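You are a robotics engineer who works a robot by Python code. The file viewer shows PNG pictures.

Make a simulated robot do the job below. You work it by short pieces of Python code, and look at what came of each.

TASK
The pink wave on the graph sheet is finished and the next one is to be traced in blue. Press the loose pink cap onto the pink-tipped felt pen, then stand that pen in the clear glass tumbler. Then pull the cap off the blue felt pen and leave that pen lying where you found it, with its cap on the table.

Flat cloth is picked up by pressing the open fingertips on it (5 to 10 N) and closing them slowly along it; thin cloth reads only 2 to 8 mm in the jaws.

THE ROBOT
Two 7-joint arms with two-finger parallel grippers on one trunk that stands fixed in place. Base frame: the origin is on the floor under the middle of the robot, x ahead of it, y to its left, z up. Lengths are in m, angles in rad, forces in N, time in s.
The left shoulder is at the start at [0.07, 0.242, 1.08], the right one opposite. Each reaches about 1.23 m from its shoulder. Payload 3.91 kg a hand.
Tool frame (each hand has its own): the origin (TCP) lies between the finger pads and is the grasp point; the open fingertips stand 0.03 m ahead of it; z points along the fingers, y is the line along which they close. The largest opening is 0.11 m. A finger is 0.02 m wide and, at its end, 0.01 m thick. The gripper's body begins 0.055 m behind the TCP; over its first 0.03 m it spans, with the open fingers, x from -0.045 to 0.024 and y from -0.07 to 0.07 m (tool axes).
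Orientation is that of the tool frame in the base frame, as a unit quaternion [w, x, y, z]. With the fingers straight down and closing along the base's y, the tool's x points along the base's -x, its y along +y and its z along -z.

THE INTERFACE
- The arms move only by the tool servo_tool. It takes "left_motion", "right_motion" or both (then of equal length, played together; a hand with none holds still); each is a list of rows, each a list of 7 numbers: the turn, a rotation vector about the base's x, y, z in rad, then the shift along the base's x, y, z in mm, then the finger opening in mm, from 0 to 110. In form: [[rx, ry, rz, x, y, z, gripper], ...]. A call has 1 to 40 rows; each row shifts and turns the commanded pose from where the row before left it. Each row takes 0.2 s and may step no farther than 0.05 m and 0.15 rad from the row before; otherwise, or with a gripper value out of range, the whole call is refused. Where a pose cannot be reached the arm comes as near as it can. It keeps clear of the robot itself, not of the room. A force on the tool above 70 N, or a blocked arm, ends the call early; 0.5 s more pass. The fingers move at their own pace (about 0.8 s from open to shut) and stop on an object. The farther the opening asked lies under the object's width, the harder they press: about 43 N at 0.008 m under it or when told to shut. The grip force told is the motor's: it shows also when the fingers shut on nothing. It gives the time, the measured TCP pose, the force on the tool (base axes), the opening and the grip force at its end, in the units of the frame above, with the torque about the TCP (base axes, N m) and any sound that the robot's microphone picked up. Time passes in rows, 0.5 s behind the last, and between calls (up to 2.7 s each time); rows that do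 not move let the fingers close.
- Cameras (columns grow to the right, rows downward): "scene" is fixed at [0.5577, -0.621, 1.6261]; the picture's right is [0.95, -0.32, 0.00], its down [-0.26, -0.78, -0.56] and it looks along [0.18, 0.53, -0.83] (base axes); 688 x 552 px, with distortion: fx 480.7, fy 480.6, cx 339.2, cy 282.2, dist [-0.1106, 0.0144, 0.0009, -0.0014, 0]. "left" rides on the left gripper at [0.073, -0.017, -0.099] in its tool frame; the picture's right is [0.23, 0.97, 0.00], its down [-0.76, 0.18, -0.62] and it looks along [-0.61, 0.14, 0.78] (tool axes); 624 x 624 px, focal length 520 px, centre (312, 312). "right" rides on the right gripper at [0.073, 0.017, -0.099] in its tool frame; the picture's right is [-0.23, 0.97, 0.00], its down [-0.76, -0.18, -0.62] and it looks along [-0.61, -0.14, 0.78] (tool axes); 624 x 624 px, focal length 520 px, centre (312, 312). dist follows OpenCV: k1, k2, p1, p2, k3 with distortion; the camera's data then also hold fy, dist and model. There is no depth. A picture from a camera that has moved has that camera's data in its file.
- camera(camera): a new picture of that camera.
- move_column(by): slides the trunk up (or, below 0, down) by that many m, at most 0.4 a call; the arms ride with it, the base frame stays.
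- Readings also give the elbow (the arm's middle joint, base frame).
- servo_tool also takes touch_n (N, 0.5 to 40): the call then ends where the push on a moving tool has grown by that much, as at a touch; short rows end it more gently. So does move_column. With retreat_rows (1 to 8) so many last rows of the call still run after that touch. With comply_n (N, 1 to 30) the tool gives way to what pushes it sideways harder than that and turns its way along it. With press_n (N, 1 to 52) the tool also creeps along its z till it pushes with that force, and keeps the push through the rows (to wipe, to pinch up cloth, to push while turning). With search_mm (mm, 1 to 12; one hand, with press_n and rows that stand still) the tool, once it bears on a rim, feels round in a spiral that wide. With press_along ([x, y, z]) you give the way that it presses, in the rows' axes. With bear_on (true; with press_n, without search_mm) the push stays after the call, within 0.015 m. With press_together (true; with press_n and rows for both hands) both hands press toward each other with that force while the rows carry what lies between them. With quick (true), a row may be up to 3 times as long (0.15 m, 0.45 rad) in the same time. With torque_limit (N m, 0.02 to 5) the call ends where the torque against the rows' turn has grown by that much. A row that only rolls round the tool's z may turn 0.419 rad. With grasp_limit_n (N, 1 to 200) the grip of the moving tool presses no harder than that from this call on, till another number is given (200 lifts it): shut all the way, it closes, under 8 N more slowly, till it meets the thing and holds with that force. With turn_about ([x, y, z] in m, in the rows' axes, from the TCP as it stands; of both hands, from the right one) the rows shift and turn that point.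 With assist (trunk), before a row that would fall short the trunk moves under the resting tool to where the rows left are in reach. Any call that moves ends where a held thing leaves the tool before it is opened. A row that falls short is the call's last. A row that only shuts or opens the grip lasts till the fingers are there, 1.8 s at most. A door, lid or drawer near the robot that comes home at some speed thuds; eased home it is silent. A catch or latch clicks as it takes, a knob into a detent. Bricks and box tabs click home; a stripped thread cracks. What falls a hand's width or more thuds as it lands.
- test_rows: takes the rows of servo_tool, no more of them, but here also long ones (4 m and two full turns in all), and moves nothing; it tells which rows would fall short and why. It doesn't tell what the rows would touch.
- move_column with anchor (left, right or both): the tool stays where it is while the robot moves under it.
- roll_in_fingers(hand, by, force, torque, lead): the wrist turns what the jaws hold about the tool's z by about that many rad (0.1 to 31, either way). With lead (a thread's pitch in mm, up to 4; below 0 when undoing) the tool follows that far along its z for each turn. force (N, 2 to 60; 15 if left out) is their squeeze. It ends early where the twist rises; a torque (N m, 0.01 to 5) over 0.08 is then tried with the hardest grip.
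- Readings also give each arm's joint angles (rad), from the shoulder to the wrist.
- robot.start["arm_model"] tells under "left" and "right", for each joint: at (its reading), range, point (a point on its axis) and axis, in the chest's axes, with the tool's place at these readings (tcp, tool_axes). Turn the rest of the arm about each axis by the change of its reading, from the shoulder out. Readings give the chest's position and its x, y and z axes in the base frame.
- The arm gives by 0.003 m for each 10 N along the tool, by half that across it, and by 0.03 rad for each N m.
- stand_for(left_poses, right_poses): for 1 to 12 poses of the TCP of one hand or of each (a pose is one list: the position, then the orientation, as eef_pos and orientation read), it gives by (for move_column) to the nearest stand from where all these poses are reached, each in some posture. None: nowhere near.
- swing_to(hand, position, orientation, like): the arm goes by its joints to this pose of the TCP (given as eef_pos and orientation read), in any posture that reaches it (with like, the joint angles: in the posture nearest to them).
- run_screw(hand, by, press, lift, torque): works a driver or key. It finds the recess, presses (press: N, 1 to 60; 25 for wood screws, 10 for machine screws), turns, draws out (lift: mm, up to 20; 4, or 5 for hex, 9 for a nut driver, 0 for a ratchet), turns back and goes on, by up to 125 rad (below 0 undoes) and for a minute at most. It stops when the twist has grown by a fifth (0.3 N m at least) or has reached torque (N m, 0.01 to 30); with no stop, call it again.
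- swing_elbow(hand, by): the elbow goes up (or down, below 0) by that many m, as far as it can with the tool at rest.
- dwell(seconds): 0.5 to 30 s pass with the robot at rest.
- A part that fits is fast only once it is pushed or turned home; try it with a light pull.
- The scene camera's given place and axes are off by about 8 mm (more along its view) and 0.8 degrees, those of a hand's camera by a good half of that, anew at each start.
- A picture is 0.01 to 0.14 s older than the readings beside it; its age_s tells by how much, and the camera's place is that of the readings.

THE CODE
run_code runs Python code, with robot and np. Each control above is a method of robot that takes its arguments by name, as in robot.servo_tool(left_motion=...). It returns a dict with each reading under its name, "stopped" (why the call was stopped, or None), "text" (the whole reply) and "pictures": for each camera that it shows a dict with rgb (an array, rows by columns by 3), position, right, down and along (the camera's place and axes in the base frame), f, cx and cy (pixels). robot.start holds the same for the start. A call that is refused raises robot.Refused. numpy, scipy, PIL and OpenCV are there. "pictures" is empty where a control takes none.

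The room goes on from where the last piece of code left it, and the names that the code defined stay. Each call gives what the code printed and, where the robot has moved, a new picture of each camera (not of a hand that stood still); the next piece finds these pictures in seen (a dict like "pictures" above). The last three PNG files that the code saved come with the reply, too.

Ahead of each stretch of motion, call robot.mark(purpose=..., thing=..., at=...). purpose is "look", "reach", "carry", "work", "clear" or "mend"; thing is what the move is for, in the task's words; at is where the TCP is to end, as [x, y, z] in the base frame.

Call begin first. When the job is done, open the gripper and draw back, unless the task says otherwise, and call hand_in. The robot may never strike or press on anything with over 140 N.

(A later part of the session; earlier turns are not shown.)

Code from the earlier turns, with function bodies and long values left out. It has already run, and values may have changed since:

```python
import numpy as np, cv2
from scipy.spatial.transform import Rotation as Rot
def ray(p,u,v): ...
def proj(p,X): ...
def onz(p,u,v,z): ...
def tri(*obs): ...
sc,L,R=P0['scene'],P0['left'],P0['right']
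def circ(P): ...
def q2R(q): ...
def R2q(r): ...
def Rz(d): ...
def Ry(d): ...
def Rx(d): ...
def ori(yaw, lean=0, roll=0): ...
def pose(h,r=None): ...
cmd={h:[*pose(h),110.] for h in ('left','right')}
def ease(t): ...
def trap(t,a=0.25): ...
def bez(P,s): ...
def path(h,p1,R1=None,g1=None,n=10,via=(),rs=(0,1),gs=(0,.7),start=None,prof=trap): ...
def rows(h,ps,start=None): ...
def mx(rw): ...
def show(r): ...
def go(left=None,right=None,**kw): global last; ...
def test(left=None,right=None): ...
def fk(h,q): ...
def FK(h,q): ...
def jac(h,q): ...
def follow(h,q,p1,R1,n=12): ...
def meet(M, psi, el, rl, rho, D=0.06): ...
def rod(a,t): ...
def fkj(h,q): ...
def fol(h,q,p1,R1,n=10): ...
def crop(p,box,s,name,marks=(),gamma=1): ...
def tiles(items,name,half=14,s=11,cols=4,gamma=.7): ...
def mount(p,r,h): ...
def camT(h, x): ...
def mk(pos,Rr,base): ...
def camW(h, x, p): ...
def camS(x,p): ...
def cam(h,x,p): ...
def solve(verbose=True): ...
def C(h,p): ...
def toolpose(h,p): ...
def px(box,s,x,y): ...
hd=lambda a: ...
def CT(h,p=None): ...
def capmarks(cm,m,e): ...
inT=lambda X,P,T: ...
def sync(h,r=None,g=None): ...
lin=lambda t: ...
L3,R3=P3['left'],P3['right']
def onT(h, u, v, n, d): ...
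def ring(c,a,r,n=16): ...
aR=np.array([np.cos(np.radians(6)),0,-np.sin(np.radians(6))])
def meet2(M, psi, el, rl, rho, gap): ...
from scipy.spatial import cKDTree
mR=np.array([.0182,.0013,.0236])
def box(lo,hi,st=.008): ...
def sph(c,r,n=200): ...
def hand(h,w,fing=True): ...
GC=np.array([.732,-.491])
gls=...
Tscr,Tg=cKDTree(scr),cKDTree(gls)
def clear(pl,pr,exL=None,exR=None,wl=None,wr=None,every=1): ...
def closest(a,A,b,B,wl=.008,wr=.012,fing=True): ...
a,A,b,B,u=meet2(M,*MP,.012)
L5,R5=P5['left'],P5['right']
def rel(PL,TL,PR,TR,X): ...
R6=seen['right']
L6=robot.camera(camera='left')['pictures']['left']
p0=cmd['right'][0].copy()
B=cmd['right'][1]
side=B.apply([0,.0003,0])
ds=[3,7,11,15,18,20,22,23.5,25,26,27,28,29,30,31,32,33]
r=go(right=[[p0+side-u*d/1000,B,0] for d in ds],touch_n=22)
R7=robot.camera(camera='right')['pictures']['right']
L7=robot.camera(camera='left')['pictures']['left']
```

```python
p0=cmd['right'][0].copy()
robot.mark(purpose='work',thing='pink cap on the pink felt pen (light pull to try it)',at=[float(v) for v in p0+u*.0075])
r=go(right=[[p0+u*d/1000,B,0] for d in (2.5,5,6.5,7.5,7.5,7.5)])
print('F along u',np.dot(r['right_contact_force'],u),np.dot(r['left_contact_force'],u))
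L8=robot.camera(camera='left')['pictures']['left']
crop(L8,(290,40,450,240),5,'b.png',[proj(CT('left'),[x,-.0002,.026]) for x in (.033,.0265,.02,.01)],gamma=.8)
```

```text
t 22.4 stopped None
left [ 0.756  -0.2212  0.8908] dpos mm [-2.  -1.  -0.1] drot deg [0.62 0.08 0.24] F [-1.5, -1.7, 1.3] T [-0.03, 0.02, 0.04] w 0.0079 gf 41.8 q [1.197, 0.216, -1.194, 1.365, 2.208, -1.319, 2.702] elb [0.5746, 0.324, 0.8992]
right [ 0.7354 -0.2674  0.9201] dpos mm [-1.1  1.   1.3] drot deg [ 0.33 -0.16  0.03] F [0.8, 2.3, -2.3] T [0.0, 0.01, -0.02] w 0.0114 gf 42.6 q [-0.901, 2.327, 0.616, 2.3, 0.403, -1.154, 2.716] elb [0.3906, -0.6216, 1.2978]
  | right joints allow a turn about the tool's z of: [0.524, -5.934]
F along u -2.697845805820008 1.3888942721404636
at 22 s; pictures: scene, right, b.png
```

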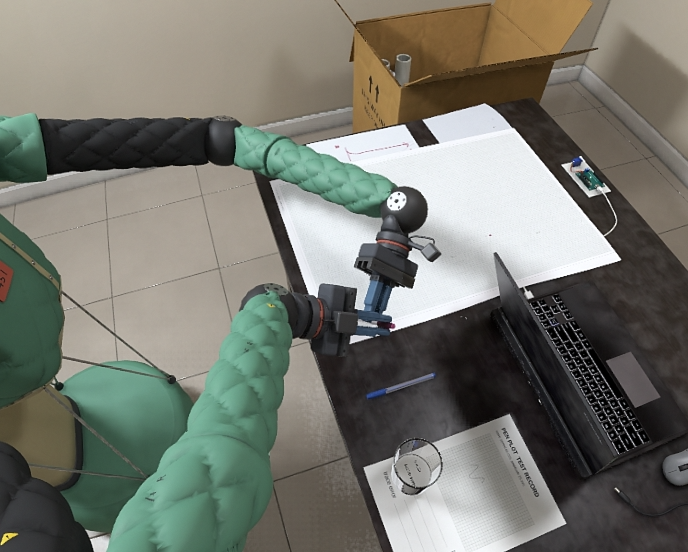

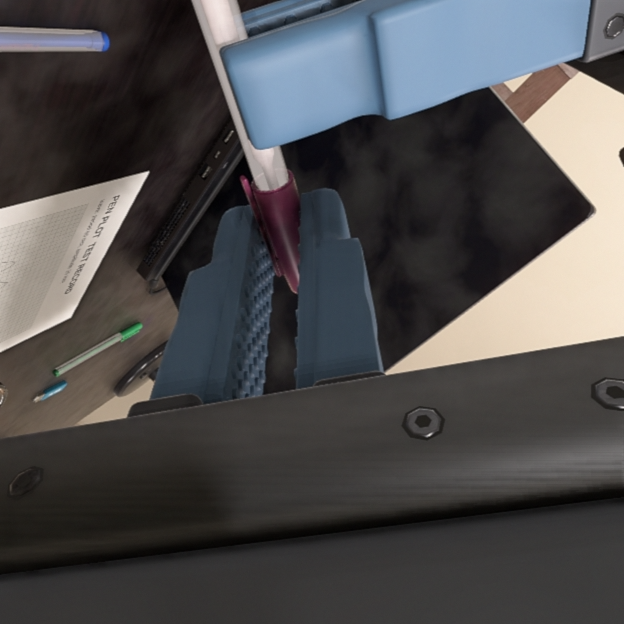

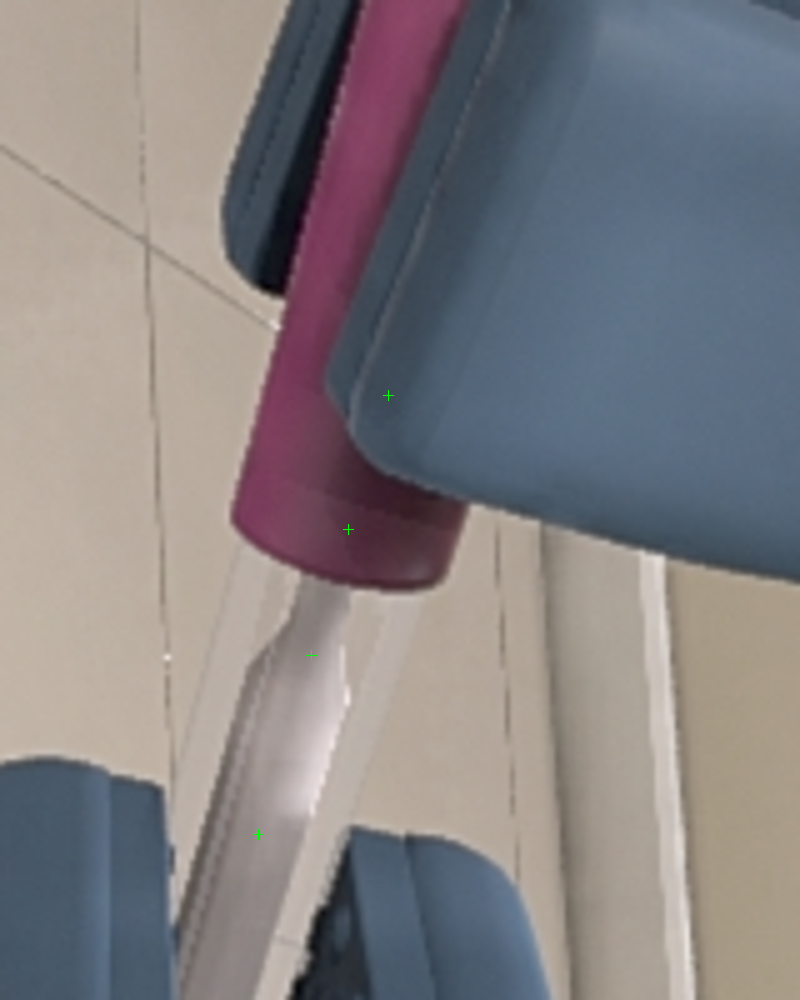

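```python
cr3=C('right',R3)
x0=.7451
ms=[proj(cr3,[x,-.3322,.7555]) for x in np.arange(.740,.7601,.002)]
crop(R3,(400,0,520,70),9,'a.png',ms,gamma=.8)
crop(L8,(310,110,400,200),9,'b.png',[proj(CT('left'),[x,-.0002,.026]) for x in np.arange(.030,.0099,-.002)],gamma=1)
crop(L5,(40,50,180,140),8,'c.png',gamma=.8)
```

```text
at 22 s; pictures: a.png, b.png, c.png
```

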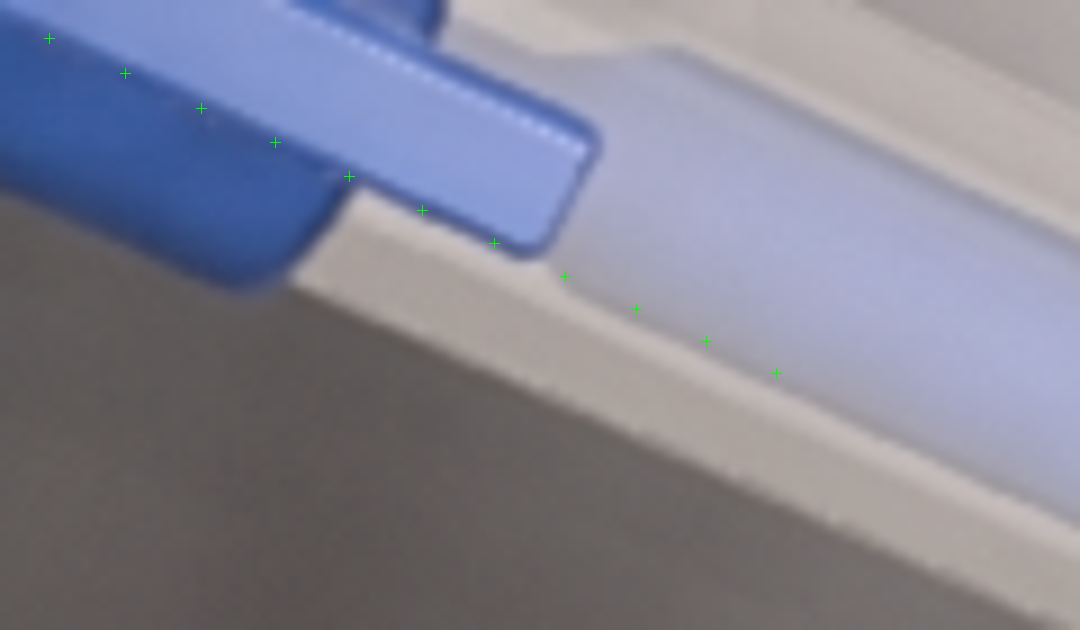

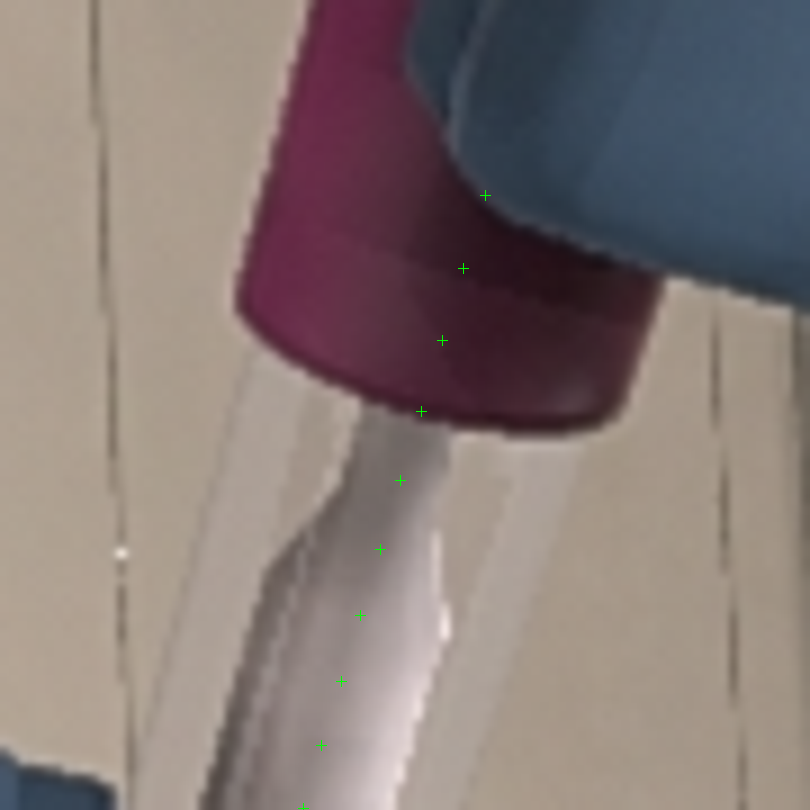

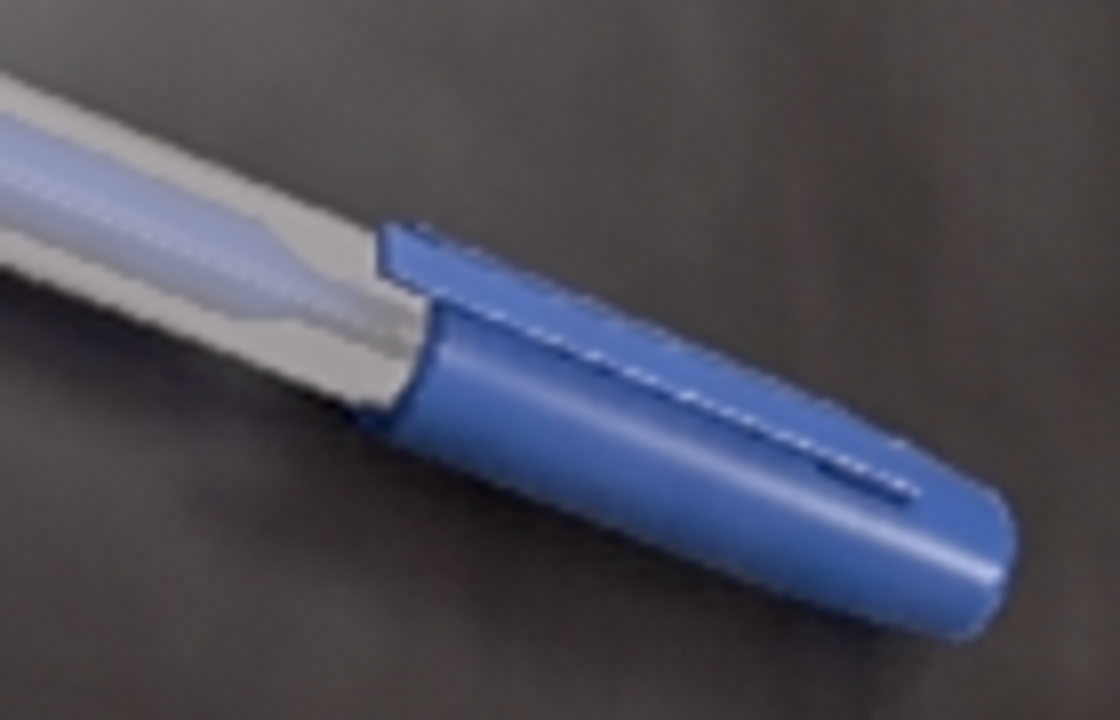

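```python
print('screen corner',tri((C('right',R5),603,141),(C('right',R7),594,214),(C('scene',sc),495.3,252.5)))
print('blue capend',tri((C('left',L5),163.5,121),(C('right',R),424+893/5-.5,120+200/5-.5),(C('scene',sc),366.5,396.5)))
print('blue rear',tri((C('right',R7),112,47.5),(C('scene',sc),435.2,374.5)),onz(C('right',R7),112,47.5,.7546))
def grip_pose(X,yaw,lean,h_axis,gap=.0004):
    # X: middle of the contact line on the axis (x,y); lowest fingertip corner gap above the table
    Rr=ori(yaw,lean);s=1 if lean>=0 else -1;l=np.radians(abs(lean));d=h_axis-gap
    a=d*np.tan(l);bb=min(d/max(np.tan(l),1e-6),.02/np.cos(l)-a)
    corner=np.array([X[0],X[1],.75+gap])-s*Rz(yaw).apply([(bb-a)/2,0,0])
    return corner-Rr.apply([s*.01,0,.03]),Rr
for ll in (-8,-12,-16):
    for lr in (20,25,30,35):
        a,A=grip_pose((.833,-.332),0,ll,.0046);b,B_=grip_pose((.731,-.332),0,lr,.0057)
        print(ll,lr,closest(a,A,b,B_,.02,.024),'scr',round(Tscr.query(A.apply(hand('left',.02))+a)[0].min()*1000),'gl',round(Tg.query(B_.apply(hand('right',.03))+b)[0].min()*1000))
```

```text
screen corner (array([ 0.9618, -0.2429,  0.9905]), [0.0005, 0.0007, 0.0004])
blue capend (array([ 0.7065, -0.3303,  0.7553]), [0.0016, 0.0016, 0.0001])
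blue rear (array([ 0.8512, -0.3306,  0.7539]), [0.001, 0.001]) [ 0.8516 -0.3298  0.7546]
-8 20 (np.float64(6.2), array([ 0.11  , -0.0273, -0.088 ]), array([-0.045 , -0.0272, -0.0868])) scr 51 gl 47
-8 25 (np.float64(13.8), array([ 0.11  , -0.0273, -0.088 ]), array([-0.045 , -0.0272, -0.0868])) scr 51 gl 47
-8 30 (np.float64(22.3), array([ 0.11  , -0.0273, -0.088 ]), array([-0.045 , -0.0272, -0.0796])) scr 51 gl 48
-8 35 (np.float64(30.6), array([ 0.11  , -0.0273, -0.088 ]), array([-0.045 , -0.0272, -0.0724])) scr 51 gl 50
-12 20 (np.float64(16.3), array([ 0.11  , -0.0273, -0.088 ]), array([-0.045 , -0.0272, -0.094 ])) scr 37 gl 47
-12 25 (np.float64(25.1), array([ 0.11  , -0.0273, -0.088 ]), array([-0.045 , -0.0272, -0.0868])) scr 37 gl 47
-12 30 (np.float64(33.9), array([ 0.11  , -0.0273, -0.088 ]), array([-0.045 , -0.0272, -0.0796])) scr 37 gl 48
-12 35 (np.float64(42.2), array([ 0.11  , -0.0273, -0.088 ]), array([-0.045 , -0.0272, -0.0724])) scr 37 gl 50
-16 20 (np.float64(25.5), array([ 0.11  , -0.0273, -0.088 ]), array([-0.045 , -0.0272, -0.094 ])) scr 26 gl 47
-16 25 (np.float64(34.6), array([ 0.11  , -0.0273, -0.088 ]), array([-0.045 , -0.0272, -0.0868])) scr 26 gl 47
-16 30 (np.float64(43.4), array([ 0.11  , -0.0273, -0.088 ]), array([-0.045 , -0.0272, -0.0796])) scr 26 gl 48
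-16 35 (np.float64(51.9), array([ 0.11  , -0.0273, -0.088 ]), array([-0.045 , -0.0272, -0.0724])) scr 26 gl 50
at 22 s; pictures: none, as the robot has not moved
```

```python
def hold(h,n,g=None,start=None):
    p,Rr,g0=start or cmd[h];return [[p,Rr,g0 if g is None else g]]*n
footR=mR+aR*.1055
RG=ori(0,76)
foot_in=np.array([GC[0]+.001,GC[1],.757])
above=np.array([GC[0]+.001,GC[1],.862])-RG.apply(footR)
A=cmd['left'][1]; zl=A.apply([0,0,1])
gBL,ABL=grip_pose((.832,-.3310),0,-11,.0046); gBR,ABR=grip_pose((.731,-.3310),0,28,.0057)
hBL=gBL+[-.03,.0,.095]
s0=[cmd['right'][0]-u*.001,cmd['right'][1],0]
pr=[s0]*7; pr=pr+path('right',above,RG,0,n=15,via=[s0[0]+[-.0,-.08,.11],above+[0,.0,.06]],start=s0,rs=(0,.8)); 
pl=hold('left',3,30); s1=pl[-1]
pl=pl+path('left',hBL,ABL,45,n=22,via=[s1[0]-zl*.16,hBL+[0,.14,.05]],start=s1,rs=(.15,1),prof=lambda t:trap(t,.15))
pr=pr+[pr[-1]]*(len(pl)-len(pr))
penR=np.array([mR+aR*t for t in np.linspace(-.037,.1055,20)])
clear(pl,pr,None,penR,None,.012,2)
print('pen to left hand',[round(cKDTree(x[1].apply(hand('left',.03))+x[0]).query(y[1].apply(penR)+y[0])[0].min()*1000) for x,y in zip(pl,pr)])
print('foot',[tuple(np.round(y[1].apply(footR)+y[0],3).tolist()) for y in pr[7::2]])
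test(pl,pr+[])
test(None,pr+[[foot_in-RG.apply(footR),RG,0]])
```

```text
0 | l tab  100 scr   54 gl  201 jm 0.32 | r tab   77 scr  199 gl  156 jm 0.22  | hands 12
 2 | l tab  100 scr   54 gl  201 jm 0.33 | r tab   77 scr  199 gl  156 jm 0.22  | hands 12
 4 | l tab  106 scr   54 gl  214 jm 0.34 | r tab   77 scr  199 gl  156 jm 0.21  | hands 16
 6 | l tab  120 scr   52 gl  243 jm 0.37 | r tab   77 scr  199 gl  156 jm 0.20  | hands 31
 8 | l tab  135 scr   51 gl  262 jm 0.49 | r tab   88 scr  194 gl  155 jm 0.21  | hands 64
10 | l tab  140 scr   62 gl  267 jm 0.39 | r tab  116 scr  184 gl  148 jm 0.20  | hands 115
12 | l tab  141 scr   49 gl  261 jm 0.30 | r tab  139 scr  180 gl  132 jm 0.22  | hands 166
14 | l tab  138 scr   28 gl  244 jm 0.25 | r tab  148 scr  179 gl   79 jm 0.25  | hands 168
16 | l tab  132 scr   13 gl  219 jm 0.24 | r tab  144 scr  176 gl   54 jm 0.29  | hands 156
18 | l tab  123 scr   33 gl  186 jm 0.27 | r tab  129 scr  173 gl   51 jm 0.32  | hands 129
20 | l tab  111 scr   50 gl  148 jm 0.31 | r tab  114 scr  173 gl   45 jm 0.33  | hands 91
22 | l tab  100 scr   71 gl  110 jm 0.25 | r tab  112 scr  173 gl   44 jm 0.33  | hands 61
24 | l tab   95 scr   79 gl   97 jm 0.23 | r tab  112 scr  173 gl   44 jm 0.33  | hands 50
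pen to left hand [14, 14, 14, 15, 20, 33, 50, 64, 76, 91, 112, 134, 156, 176, 184, 183, 182, 179, 174, 164, 147, 124, 105, 94, 90]
foot [(0.711, -0.192, 0.83), (0.71, -0.227, 0.85), (0.713, -0.293, 0.879), (0.718, -0.364, 0.895), (0.725, -0.429, 0.898), (0.731, -0.475, 0.888), (0.733, -0.49, 0.87), (0.733, -0.491, 0.862), (0.733, -0.491, 0.862)]
L max (np.float64(0.116), np.float64(21.5))
R max (np.float64(0.084), np.float64(31.9))
every row is in reach
R max (np.float64(0.084), np.float64(105.0))
every row is in reach
at 22 s; pictures: scene
```

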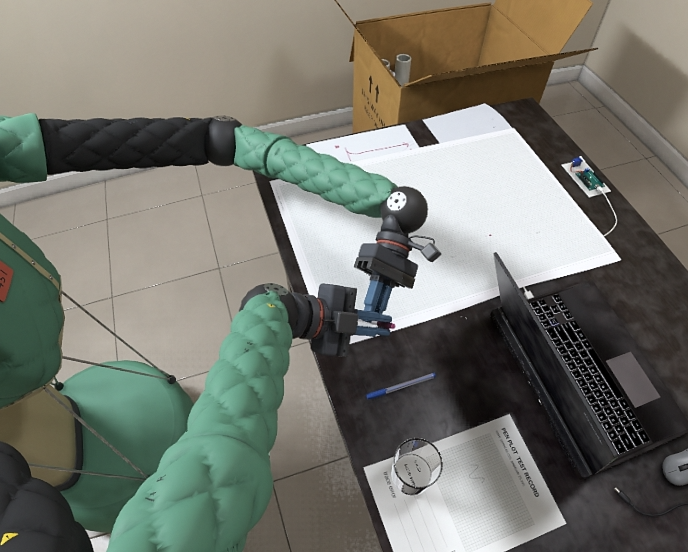

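```python
hBL=gBL+[-.035,.02,.095]
pl=hold('left',3,30); s1=pl[-1]
pl=pl+path('left',hBL,ABL,45,n=20,via=[s1[0]-zl*.13+[-.02,0,0],hBL+[-.06,.15,.04]],start=s1,rs=(.14,.97),prof=lambda t:trap(t,.15))
pr=pr[:len(pl)]
clear(pl,pr,None,penR,None,.012,2)
print('pen to left hand',[round(cKDTree(x[1].apply(hand('left',.03))+x[0]).query(y[1].apply(penR)+y[0])[0].min()*1000) for x,y in zip(pl,pr)])
print(pr[-1][0],above)
test(pl,pr)
```

```text
0 | l tab  100 scr   54 gl  201 jm 0.32 | r tab   77 scr  199 gl  156 jm 0.22  | hands 12
 2 | l tab  100 scr   54 gl  201 jm 0.33 | r tab   77 scr  199 gl  156 jm 0.22  | hands 12
 4 | l tab  106 scr   56 gl  213 jm 0.33 | r tab   77 scr  199 gl  156 jm 0.21  | hands 16
 6 | l tab  120 scr   60 gl  238 jm 0.37 | r tab   77 scr  199 gl  156 jm 0.20  | hands 29
 8 | l tab  130 scr   71 gl  253 jm 0.50 | r tab   88 scr  194 gl  155 jm 0.21  | hands 58
10 | l tab  133 scr   79 gl  256 jm 0.38 | r tab  116 scr  184 gl  148 jm 0.20  | hands 106
12 | l tab  132 scr   65 gl  249 jm 0.31 | r tab  139 scr  180 gl  132 jm 0.22  | hands 122
14 | l tab  128 scr   55 gl  231 jm 0.27 | r tab  148 scr  179 gl   79 jm 0.25  | hands 120
16 | l tab  120 scr   67 gl  203 jm 0.28 | r tab  144 scr  176 gl   54 jm 0.29  | hands 116
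18 | l tab  110 scr   77 gl  166 jm 0.32 | r tab  129 scr  173 gl   51 jm 0.32  | hands 105
20 | l tab  100 scr   85 gl  127 jm 0.32 | r tab  114 scr  173 gl   45 jm 0.33  | hands 81
22 | l tab   95 scr   84 gl  112 jm 0.28 | r tab  112 scr  173 gl   44 jm 0.33  | hands 68
pen to left hand [14, 14, 14, 14, 17, 28, 40, 49, 59, 71, 89, 110, 133, 154, 162, 171, 178, 177, 164, 144, 125, 113, 109]
[ 0.7506 -0.4923  0.9845] [ 0.7506 -0.4923  0.9845]
L max (np.float64(0.131), np.float64(23.3))
R max (np.float64(0.084), np.float64(31.9))
every row is in reach
at 22 s; pictures: scene
```

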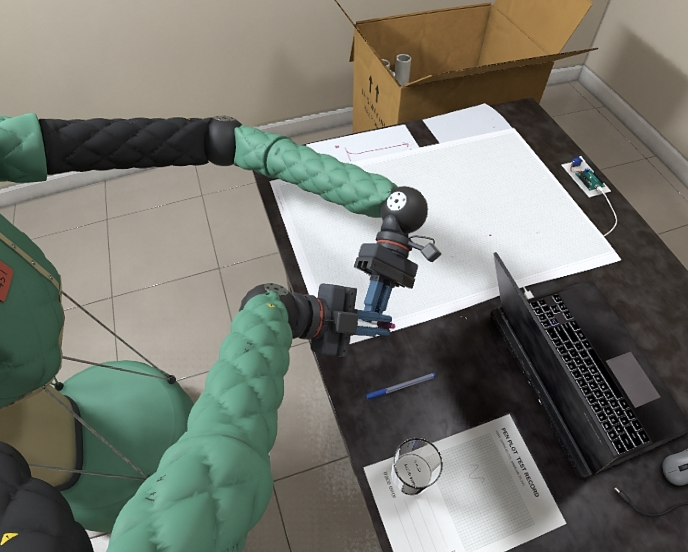

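```python
robot.mark(purpose='clear',thing='pink felt pen (left hand lets go)',at=[float(v) for v in cmd['left'][0]])
r=go(pl[:2],pr[:2])
if r['left_gripper_width']>.02 and not r['stopped']:
    robot.mark(purpose='carry',thing='capped pink felt pen to the clear glass tumbler',at=[float(v) for v in above])
    r=go(pl[3:],pr[3:])
```

```text
t 23.2 stopped None
left [ 0.7562 -0.2213  0.8908] dpos mm [-1.8 -1.1 -0.1] drot deg [0.62 0.08 0.24] F [0.0, 0.3, -0.6] T [0.03, -0.04, 0.02] w 0.0303 gf 0.0 q [1.197, 0.216, -1.194, 1.363, 2.21, -1.321, 2.7] elb [0.5734, 0.3222, 0.8983]
right [ 0.7346 -0.2656  0.9196] dpos mm [-1.5  2.1  1.5] drot deg [ 0.44 -0.25  0.04] F [0.1, -0.5, 0.5] T [-0.02, 0.03, 0.01] w 0.0114 gf 42.4 q [-0.901, 2.327, 0.616, 2.302, 0.401, -1.157, 2.716] elb [0.3924, -0.6189, 1.2954]
  | left joints allow a turn about the tool's z of: [5.76, -0.698]
  | right joints allow a turn about the tool's z of: [0.524, -5.934]
t 27.5 stopped None
left [ 0.801  -0.311   0.8759] dpos mm [-1.3  0.  -0.9] drot deg [ 0.04 -0.22  0.46] F [0.1, 0.9, -0.3] T [0.01, -0.02, -0.01] w 0.0442 gf 0.0 q [1.478, -0.122, -1.435, 1.066, 1.588, -1.716, 1.201] elb [0.5997, 0.1391, 1.0365]
right [ 0.7488 -0.4913  0.9844] dpos mm [-1.8  1.  -0.1] drot deg [ 0.64 -0.03 -0.08] F [-0.7, -0.8, -0.3] T [0.01, 0.02, -0.01] w 0.0114 gf 42.6 q [-0.4, 1.957, 0.105, 2.189, -0.079, -0.681, 2.023] elb [0.1837, -0.7414, 1.2562]
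  | left joints allow a turn about the tool's z of: [4.014, -1.745]
  | right joints allow a turn about the tool's z of: [1.396, -5.934]
at 28 s; pictures: scene, right, left
```

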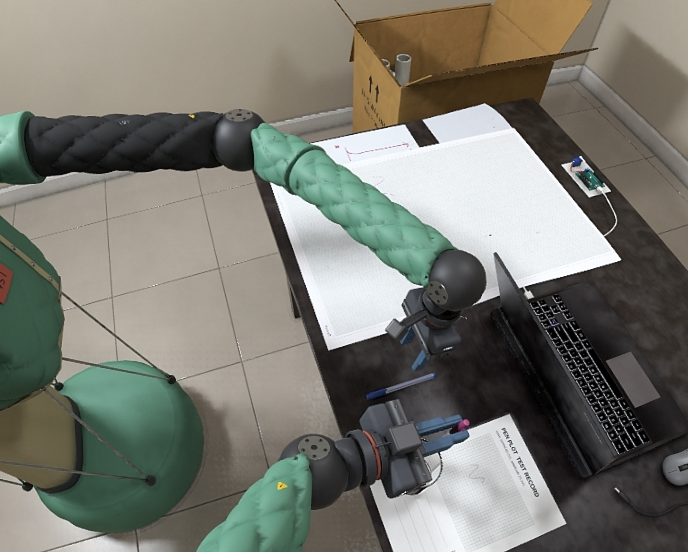

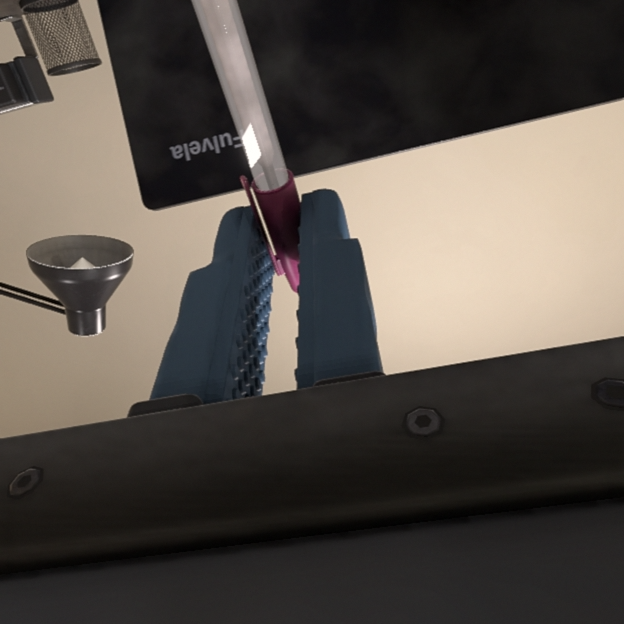

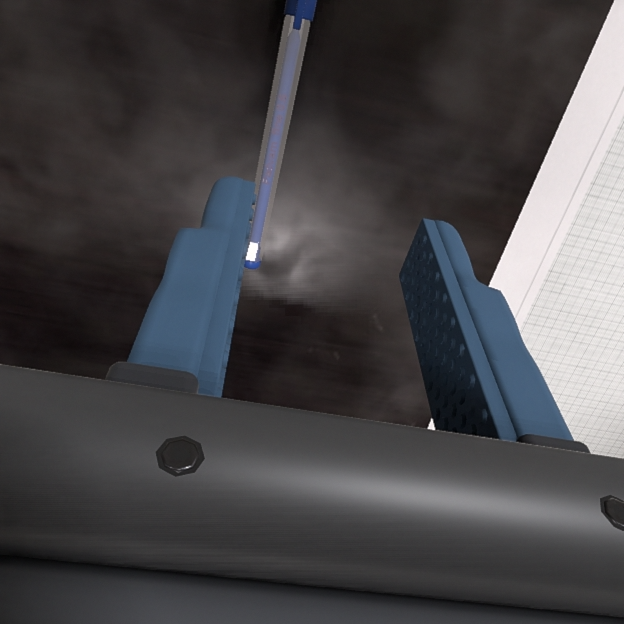

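```python
P9=dict(seen); L9=P9['left']
p1=cmd['right'][0]+[-.003,0,-.090]
robot.mark(purpose='carry',thing='capped pink felt pen into the clear glass tumbler',at=[float(v) for v in p1+[0,0,-.014]])
r=go(right=path('right',p1,None,0,n=7))
print('foot',pose('right')[0]+pose('right')[1].apply(footR))
if not r['stopped']:
    r=go(right=path('right',p1+[0,0,-.021],None,0,n=15,prof=lin),touch_n=1.8)
    if r['stopped']: sync('right')
    print('foot',pose('right')[0]+pose('right')[1].apply(footR))
```

```text
t 29.3 stopped None
left [ 0.8009 -0.311   0.876 ] dpos mm [-1.4  0.  -0.8] drot deg [-0.07 -0.22  0.47] F [0.1, -0.1, -0.9] T [-0.03, 0.02, -0.03] w 0.0442 gf 0.0 q [1.477, -0.12, -1.435, 1.068, 1.587, -1.712, 1.201] elb [0.6044, 0.143, 1.036]
right [ 0.7472 -0.4901  0.8958] dpos mm [-0.4  2.2  1.3] drot deg [ 0.73 -0.1  -0.01] F [-0.2, 0.4, 1.1] T [0.02, 0.02, 0.02] w 0.0114 gf 42.2 q [-0.677, 1.899, 0.236, 2.159, -0.276, -0.747, 2.105] elb [0.2133, -0.7531, 1.2024]
  | right joints allow a turn about the tool's z of: [1.222, -5.934]
foot [ 0.7298 -0.4872  0.7733]
t 31.5 stopped stopped in row 8 (right hand): the force on the tool changed by as much as was asked; the commanded pose now lies on the row's line, as far along as the tool got
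left [ 0.801  -0.3111  0.8758] dpos mm [-1.3 -0.1 -1. ] drot deg [-0.07 -0.22  0.47] F [0.0, -0.3, 0.0] T [0.01, 0.01, 0.02] w 0.0442 gf 0.0 q [1.477, -0.12, -1.435, 1.066, 1.587, -1.712, 1.201] elb [0.5998, 0.1407, 1.0351]
right [ 0.7468 -0.4918  0.8849] dpos mm [-0.8  0.5 11.4] drot deg [ 0.66 -0.03  0.08] F [0.3, 0.1, 1.9] T [-0.01, 0.03, 0.0] w 0.0114 gf 42.6 q [-0.71, 1.895, 0.251, 2.152, -0.295, -0.75, 2.115] elb [0.2173, -0.7507, 1.1959]
  | right joints allow a turn about the tool's z of: [1.047, -5.934]
  | stopped in row 8 (right hand): the force on the tool changed by as much as was asked; the commanded pose now lies on the row's line, as far along as the tool got
foot [ 0.7293 -0.4891  0.7624]
at 32 s; pictures: scene, right
```

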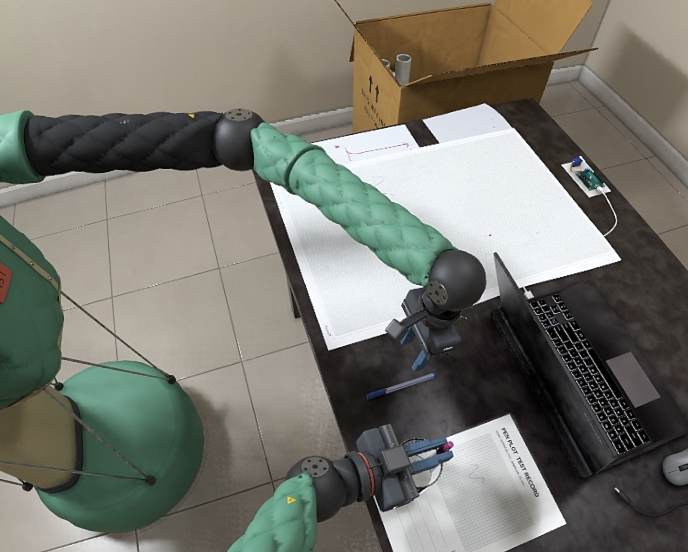

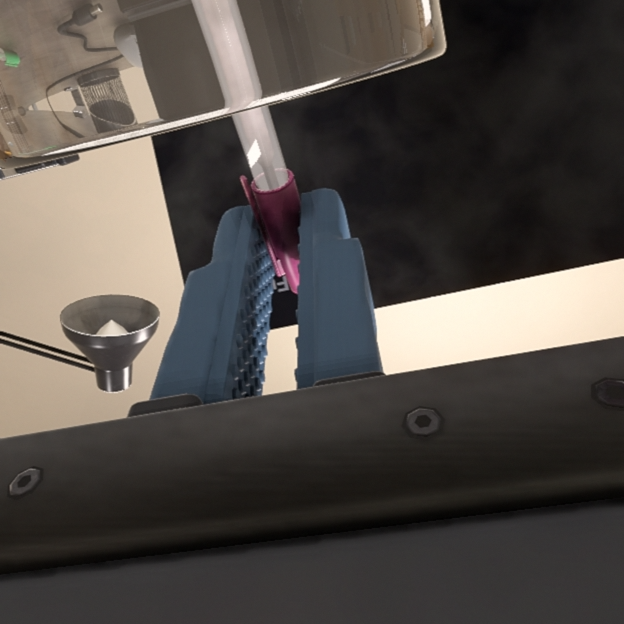

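```python
robot.mark(purpose='clear',thing='pink felt pen in the tumbler',at=[float(v) for v in cmd['right'][0]])
p=cmd['right'][0]+[0,0,.0004]
r=go(right=[[p,RG,14],[p,RG,22],[p,RG,34]])
crop(robot.camera(camera='scene')['pictures']['scene'],(370,400,490,520),7,'a.png')
```

```text
t 32.9 stopped None
left [ 0.801  -0.3112  0.8759] dpos mm [-1.3 -0.2 -0.9] drot deg [-0.07 -0.22  0.47] F [-0.4, 0.1, -0.8] T [0.01, 0.02, 0.02] w 0.0442 gf 0.2 q [1.477, -0.12, -1.435, 1.066, 1.587, -1.712, 1.201] elb [0.5998, 0.1407, 1.0351]
right [ 0.7467 -0.4914  0.8851] dpos mm [-0.1  0.4 -0.2] drot deg [ 0.41 -0.19  0.03] F [0.2, -0.3, -0.5] T [0.0, 0.01, -0.04] w 0.0345 gf 0.2 q [-0.712, 1.895, 0.253, 2.154, -0.298, -0.754, 2.114] elb [0.2169, -0.7513, 1.1961]
  | right joints allow a turn about the tool's z of: [1.047, -5.934]
at 33 s; pictures: scene, right, a.png
```

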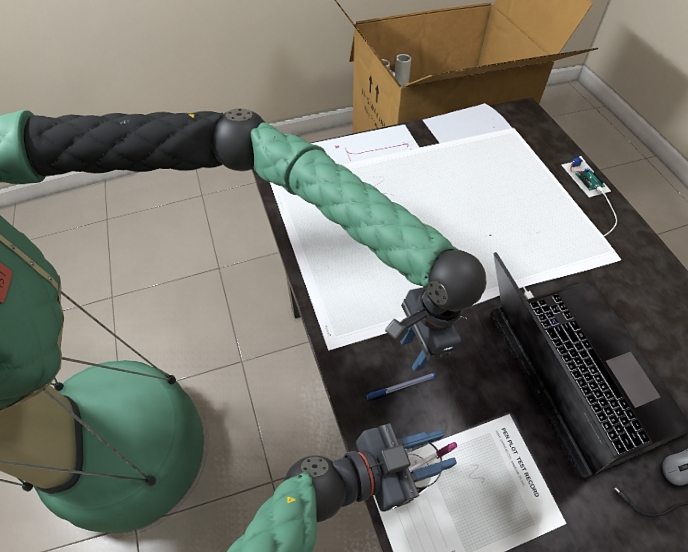

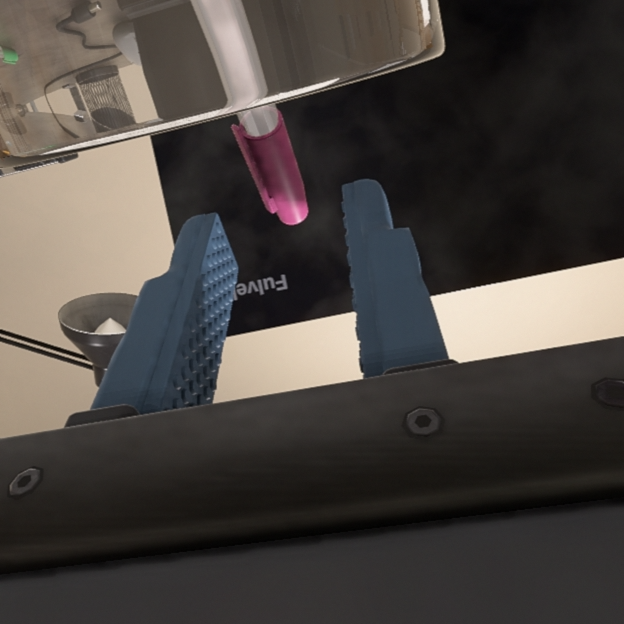

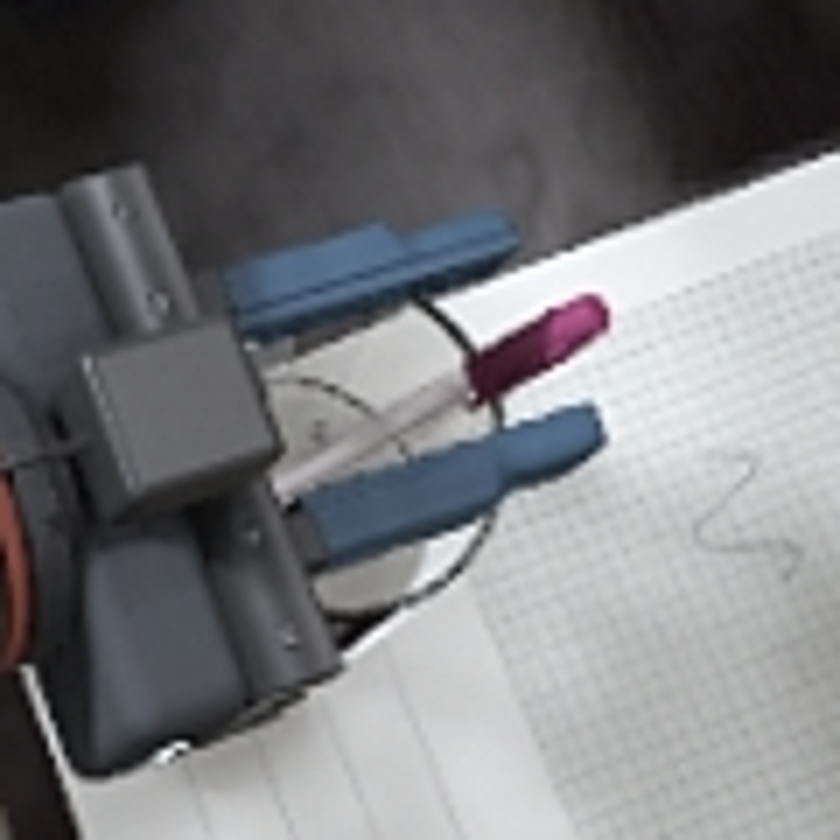

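```python
L10=robot.camera(camera='left')['pictures']['left']
cl=C('left',L10)
print(toolpose('left',L10)[0],toolpose('left',L9)[0],pose('left')[0],cmd['left'][0])
crop(L10,(220,0,340,290),4,'a.png',[proj(cl,[x,-.331,.7546]) for x in (.746,.77,.80,.83,.851)],gamma=.7)
pinkpen=np.array([[.704+t*np.sin(.62),-.491,.764+t*np.cos(.62)] for t in np.linspace(0,.145,25)])
Tg=cKDTree(np.vstack([gls,pinkpen]))
n=16
preR=gBR+[0,0,.006]; preL=gBL+[0,0,.005]
p0=cmd['right'][0]
pr=path('right',preR,ABR,30,n=n,via=[p0+[-.075,0,.04],preR+[-.07,.01,.14],preR+[-.02,0,.06]],rs=(.15,.9))
pl=path('left',preL,ABL,26,n=8,via=[preL+[0,0,.045]]); pl=pl+[pl[-1]]*(n-len(pl))
clear(pl,pr)
test(pl,pr)
```

```text
[ 0.8007 -0.3115  0.8744] [ 0.8008 -0.3113  0.8744] [ 0.801  -0.3112  0.8759] [ 0.8023 -0.311   0.8768]
 0 | l tab   91 scr   81 gl  112 jm 0.27 | r tab   51 scr  205 gl   18 jm 0.36  | hands 84
 1 | l tab   80 scr   71 gl  109 jm 0.25 | r tab   91 scr  212 gl   23 jm 0.33  | hands 78
 2 | l tab   65 scr   57 gl  101 jm 0.23 | r tab  130 scr  222 gl   33 jm 0.30  | hands 75
 3 | l tab   50 scr   47 gl   96 jm 0.21 | r tab  136 scr  235 gl   45 jm 0.25  | hands 71
 4 | l tab   35 scr   40 gl   92 jm 0.19 | r tab  138 scr  247 gl   48 jm 0.20  | hands 54
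 5 | l tab   20 scr   38 gl   88 jm 0.18 | r tab  136 scr  256 gl   46 jm 0.17  | hands 38
 6 | l tab    9 scr   39 gl   87 jm 0.18 | r tab  129 scr  263 gl   51 jm 0.16  | hands 34
 7 | l tab    5 scr   40 gl   87 jm 0.18 | r tab  119 scr  268 gl   62 jm 0.16  | hands 36
 8 | l tab    5 scr   40 gl   87 jm 0.18 | r tab  105 scr  270 gl   73 jm 0.18  | hands 40
 9 | l tab    5 scr   40 gl   87 jm 0.18 | r tab   88 scr  272 gl   79 jm 0.21  | hands 47
10 | l tab    5 scr   40 gl   87 jm 0.18 | r tab   69 scr  270 gl   81 jm 0.17  | hands 53
11 | l tab    5 scr   40 gl   87 jm 0.18 | r tab   48 scr  262 gl   71 jm 0.13  | hands 35
12 | l tab    5 scr   40 gl   87 jm 0.18 | r tab   29 scr  256 gl   59 jm 0.11  | hands 25
13 | l tab    5 scr   40 gl   87 jm 0.18 | r tab   16 scr  254 gl   52 jm 0.12  | hands 25
14 | l tab    5 scr   40 gl   87 jm 0.18 | r tab    8 scr  253 gl   50 jm 0.15  | hands 26
15 | l tab    5 scr   40 gl   87 jm 0.18 | r tab    6 scr  253 gl   49 jm 0.17  | hands 26
L max (np.float64(0.0), np.float64(18.1))
R max (np.float64(0.093), np.float64(25.8))
every row is in reach
at 33 s; pictures: scene, a.png
```

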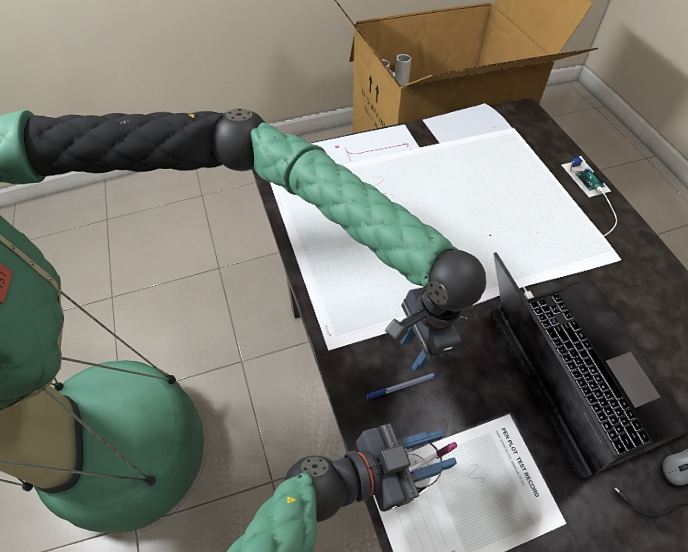

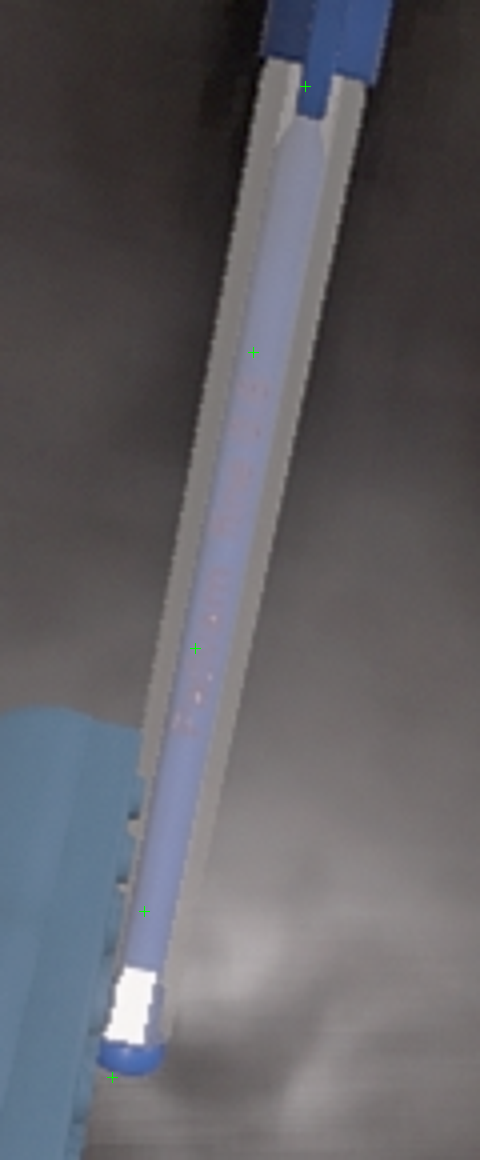

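```python
m_=onz(cl,*px((220,0),4,319,68),.756); e_=onz(cl,*px((220,0),4,131,1053),.7546); print(m_,e_,hd(e_-m_))
tp=toolpose('left',L10)[0]; cmd['left'][0]=np.array([tp[0],tp[1],.8752])
cmd['left'][1]=Rot.concatenate([toolpose('left',L10)[1],pose('left')[1],cmd['left'][1]]).mean()
YB=0.7
gBL,ABL=grip_pose((e_[0]-.017,e_[1]-.0002),YB,-11,.0046); gBR,ABR=grip_pose((.7305,-.3310),YB,28,.0057)
preR=gBR+[0,0,.006]; preL=gBL+[0,0,.005]
p0=cmd['right'][0]
pr=path('right',preR,ABR,26,n=n,via=[p0+[-.075,0,.04],preR+[-.075,.01,.14],preR+[-.025,0,.06]],rs=(.15,.9),gs=(.4,.7))
pl=path('left',preL,ABL,22,n=8,via=[preL+[0,0,.045]],gs=(0,.5)); pl=pl+[pl[-1]]*(n-len(pl))
robot.mark(purpose='reach',thing='blue felt pen (left hand) and its cap (right hand)',at=[float(v) for v in gBR])
r=go(pl,pr)
```

```text
[ 0.7443 -0.33    0.756 ] [ 0.8475 -0.3294  0.7546] 0.3690519392302502
t 37.2 stopped None
left [ 0.8367 -0.3304  0.7877] dpos mm [ 0.9 -0.9  0.9] drot deg [-0.02 -0.33  0.22] F [0.9, 0.6, -0.5] T [-0.02, 0.0, -0.01] w 0.0216 gf 0.1 q [1.407, -0.213, -1.487, 0.848, 1.531, -1.635, 1.075] elb [0.5863, 0.09, 1.002]
right [ 0.7216 -0.3309  0.7885] dpos mm [-0.1  0.2  0.9] drot deg [ 0.36 -0.24 -0.26] F [0.7, 0.2, -0.5] T [0.0, 0.0, -0.01] w 0.0266 gf 0.1 q [-0.871, 2.372, 0.38, 2.129, 0.972, -0.63, 1.567] elb [0.3962, -0.6106, 1.3143]
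  | left joints allow a turn about the tool's z of: [4.014, -1.92]
  | right joints allow a turn about the tool's z of: [1.571, -4.712]
at 37 s; pictures: scene, right, left
```

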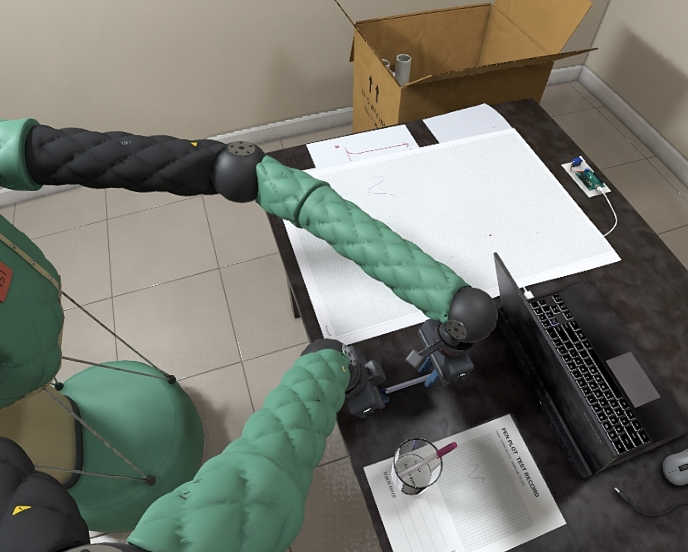

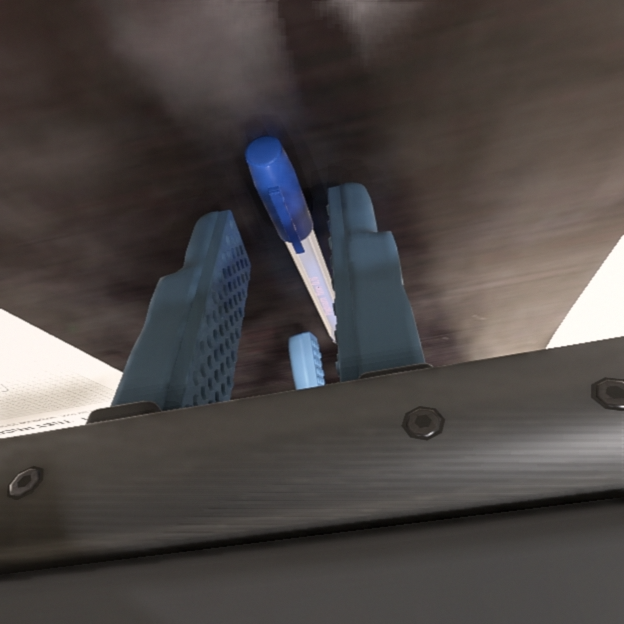

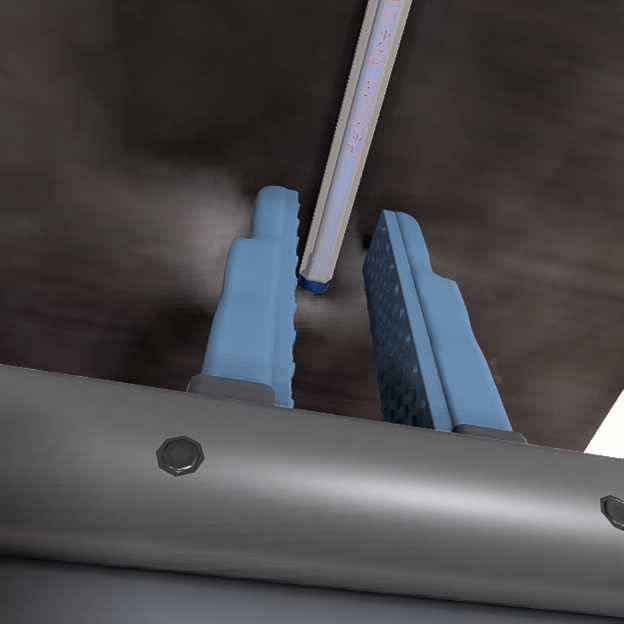

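```python
P11=dict(seen); L11,R11=P11['left'],P11['right']
cl,cr=C('left',L11),C('right',R11);Pl,Tl=toolpose('left',L11);Pr,Tr=toolpose('right',R11)
print(Pl,Pr,gBL,gBR)
for nme,(u_,v_,z) in dict(top=(388,2,.755),mid=(354,135,.7548),end=(314.5,284,.7546)).items():
    X=onz(cl,u_,v_,z);print('L',nme,X,inT(X,Pl,Tl)*1000)
for nme,(u_,v_,z) in dict(end=(263.5,150.5,.7557),mouth=(295,229,.7557),bar=(322,299,.755)).items():
    X=onz(cr,u_,v_,z);print('R',nme,X,inT(X,Pr,Tr)*1000)
crop(R11,(220,120,370,340),5,'a.png',[proj(cr,[x,Pr[1]+(x-Pr[0])*.012,.7557]) for x in (.707,.72,.7305,.745,.77,.8)],gamma=.8)
crop(L11,(270,0,440,310),3.5,'b.png',[proj(cl,[x,Pl[1]+(x-Pl[0])*.012,.7547]) for x in (.78,.80,.82,.83,.84,.848)],gamma=.8)
```

```text
[ 0.8351 -0.3297  0.7868] [ 0.7204 -0.3317  0.7898] [ 0.8358 -0.3295  0.7818] [ 0.7217 -0.3311  0.7816]
L top [ 0.7734 -0.3308  0.755 ] [54.6554 -0.2242 42.8228]
L mid [ 0.8037 -0.3303  0.7548] [24.8275 -0.1907 37.3492]
L end [ 0.8472 -0.33    0.7546] [-17.9674  -0.5669  29.4061]
R end [ 0.7096 -0.3305  0.7557] [25.5418  1.0579 24.9942]
R mouth [ 0.7472 -0.3309  0.7557] [-7.593   0.23   42.6442]
R bar [ 0.8034 -0.3322  0.755 ] [-56.9114  -1.6035  69.7021]
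at 37 s; pictures: a.png, b.png
```

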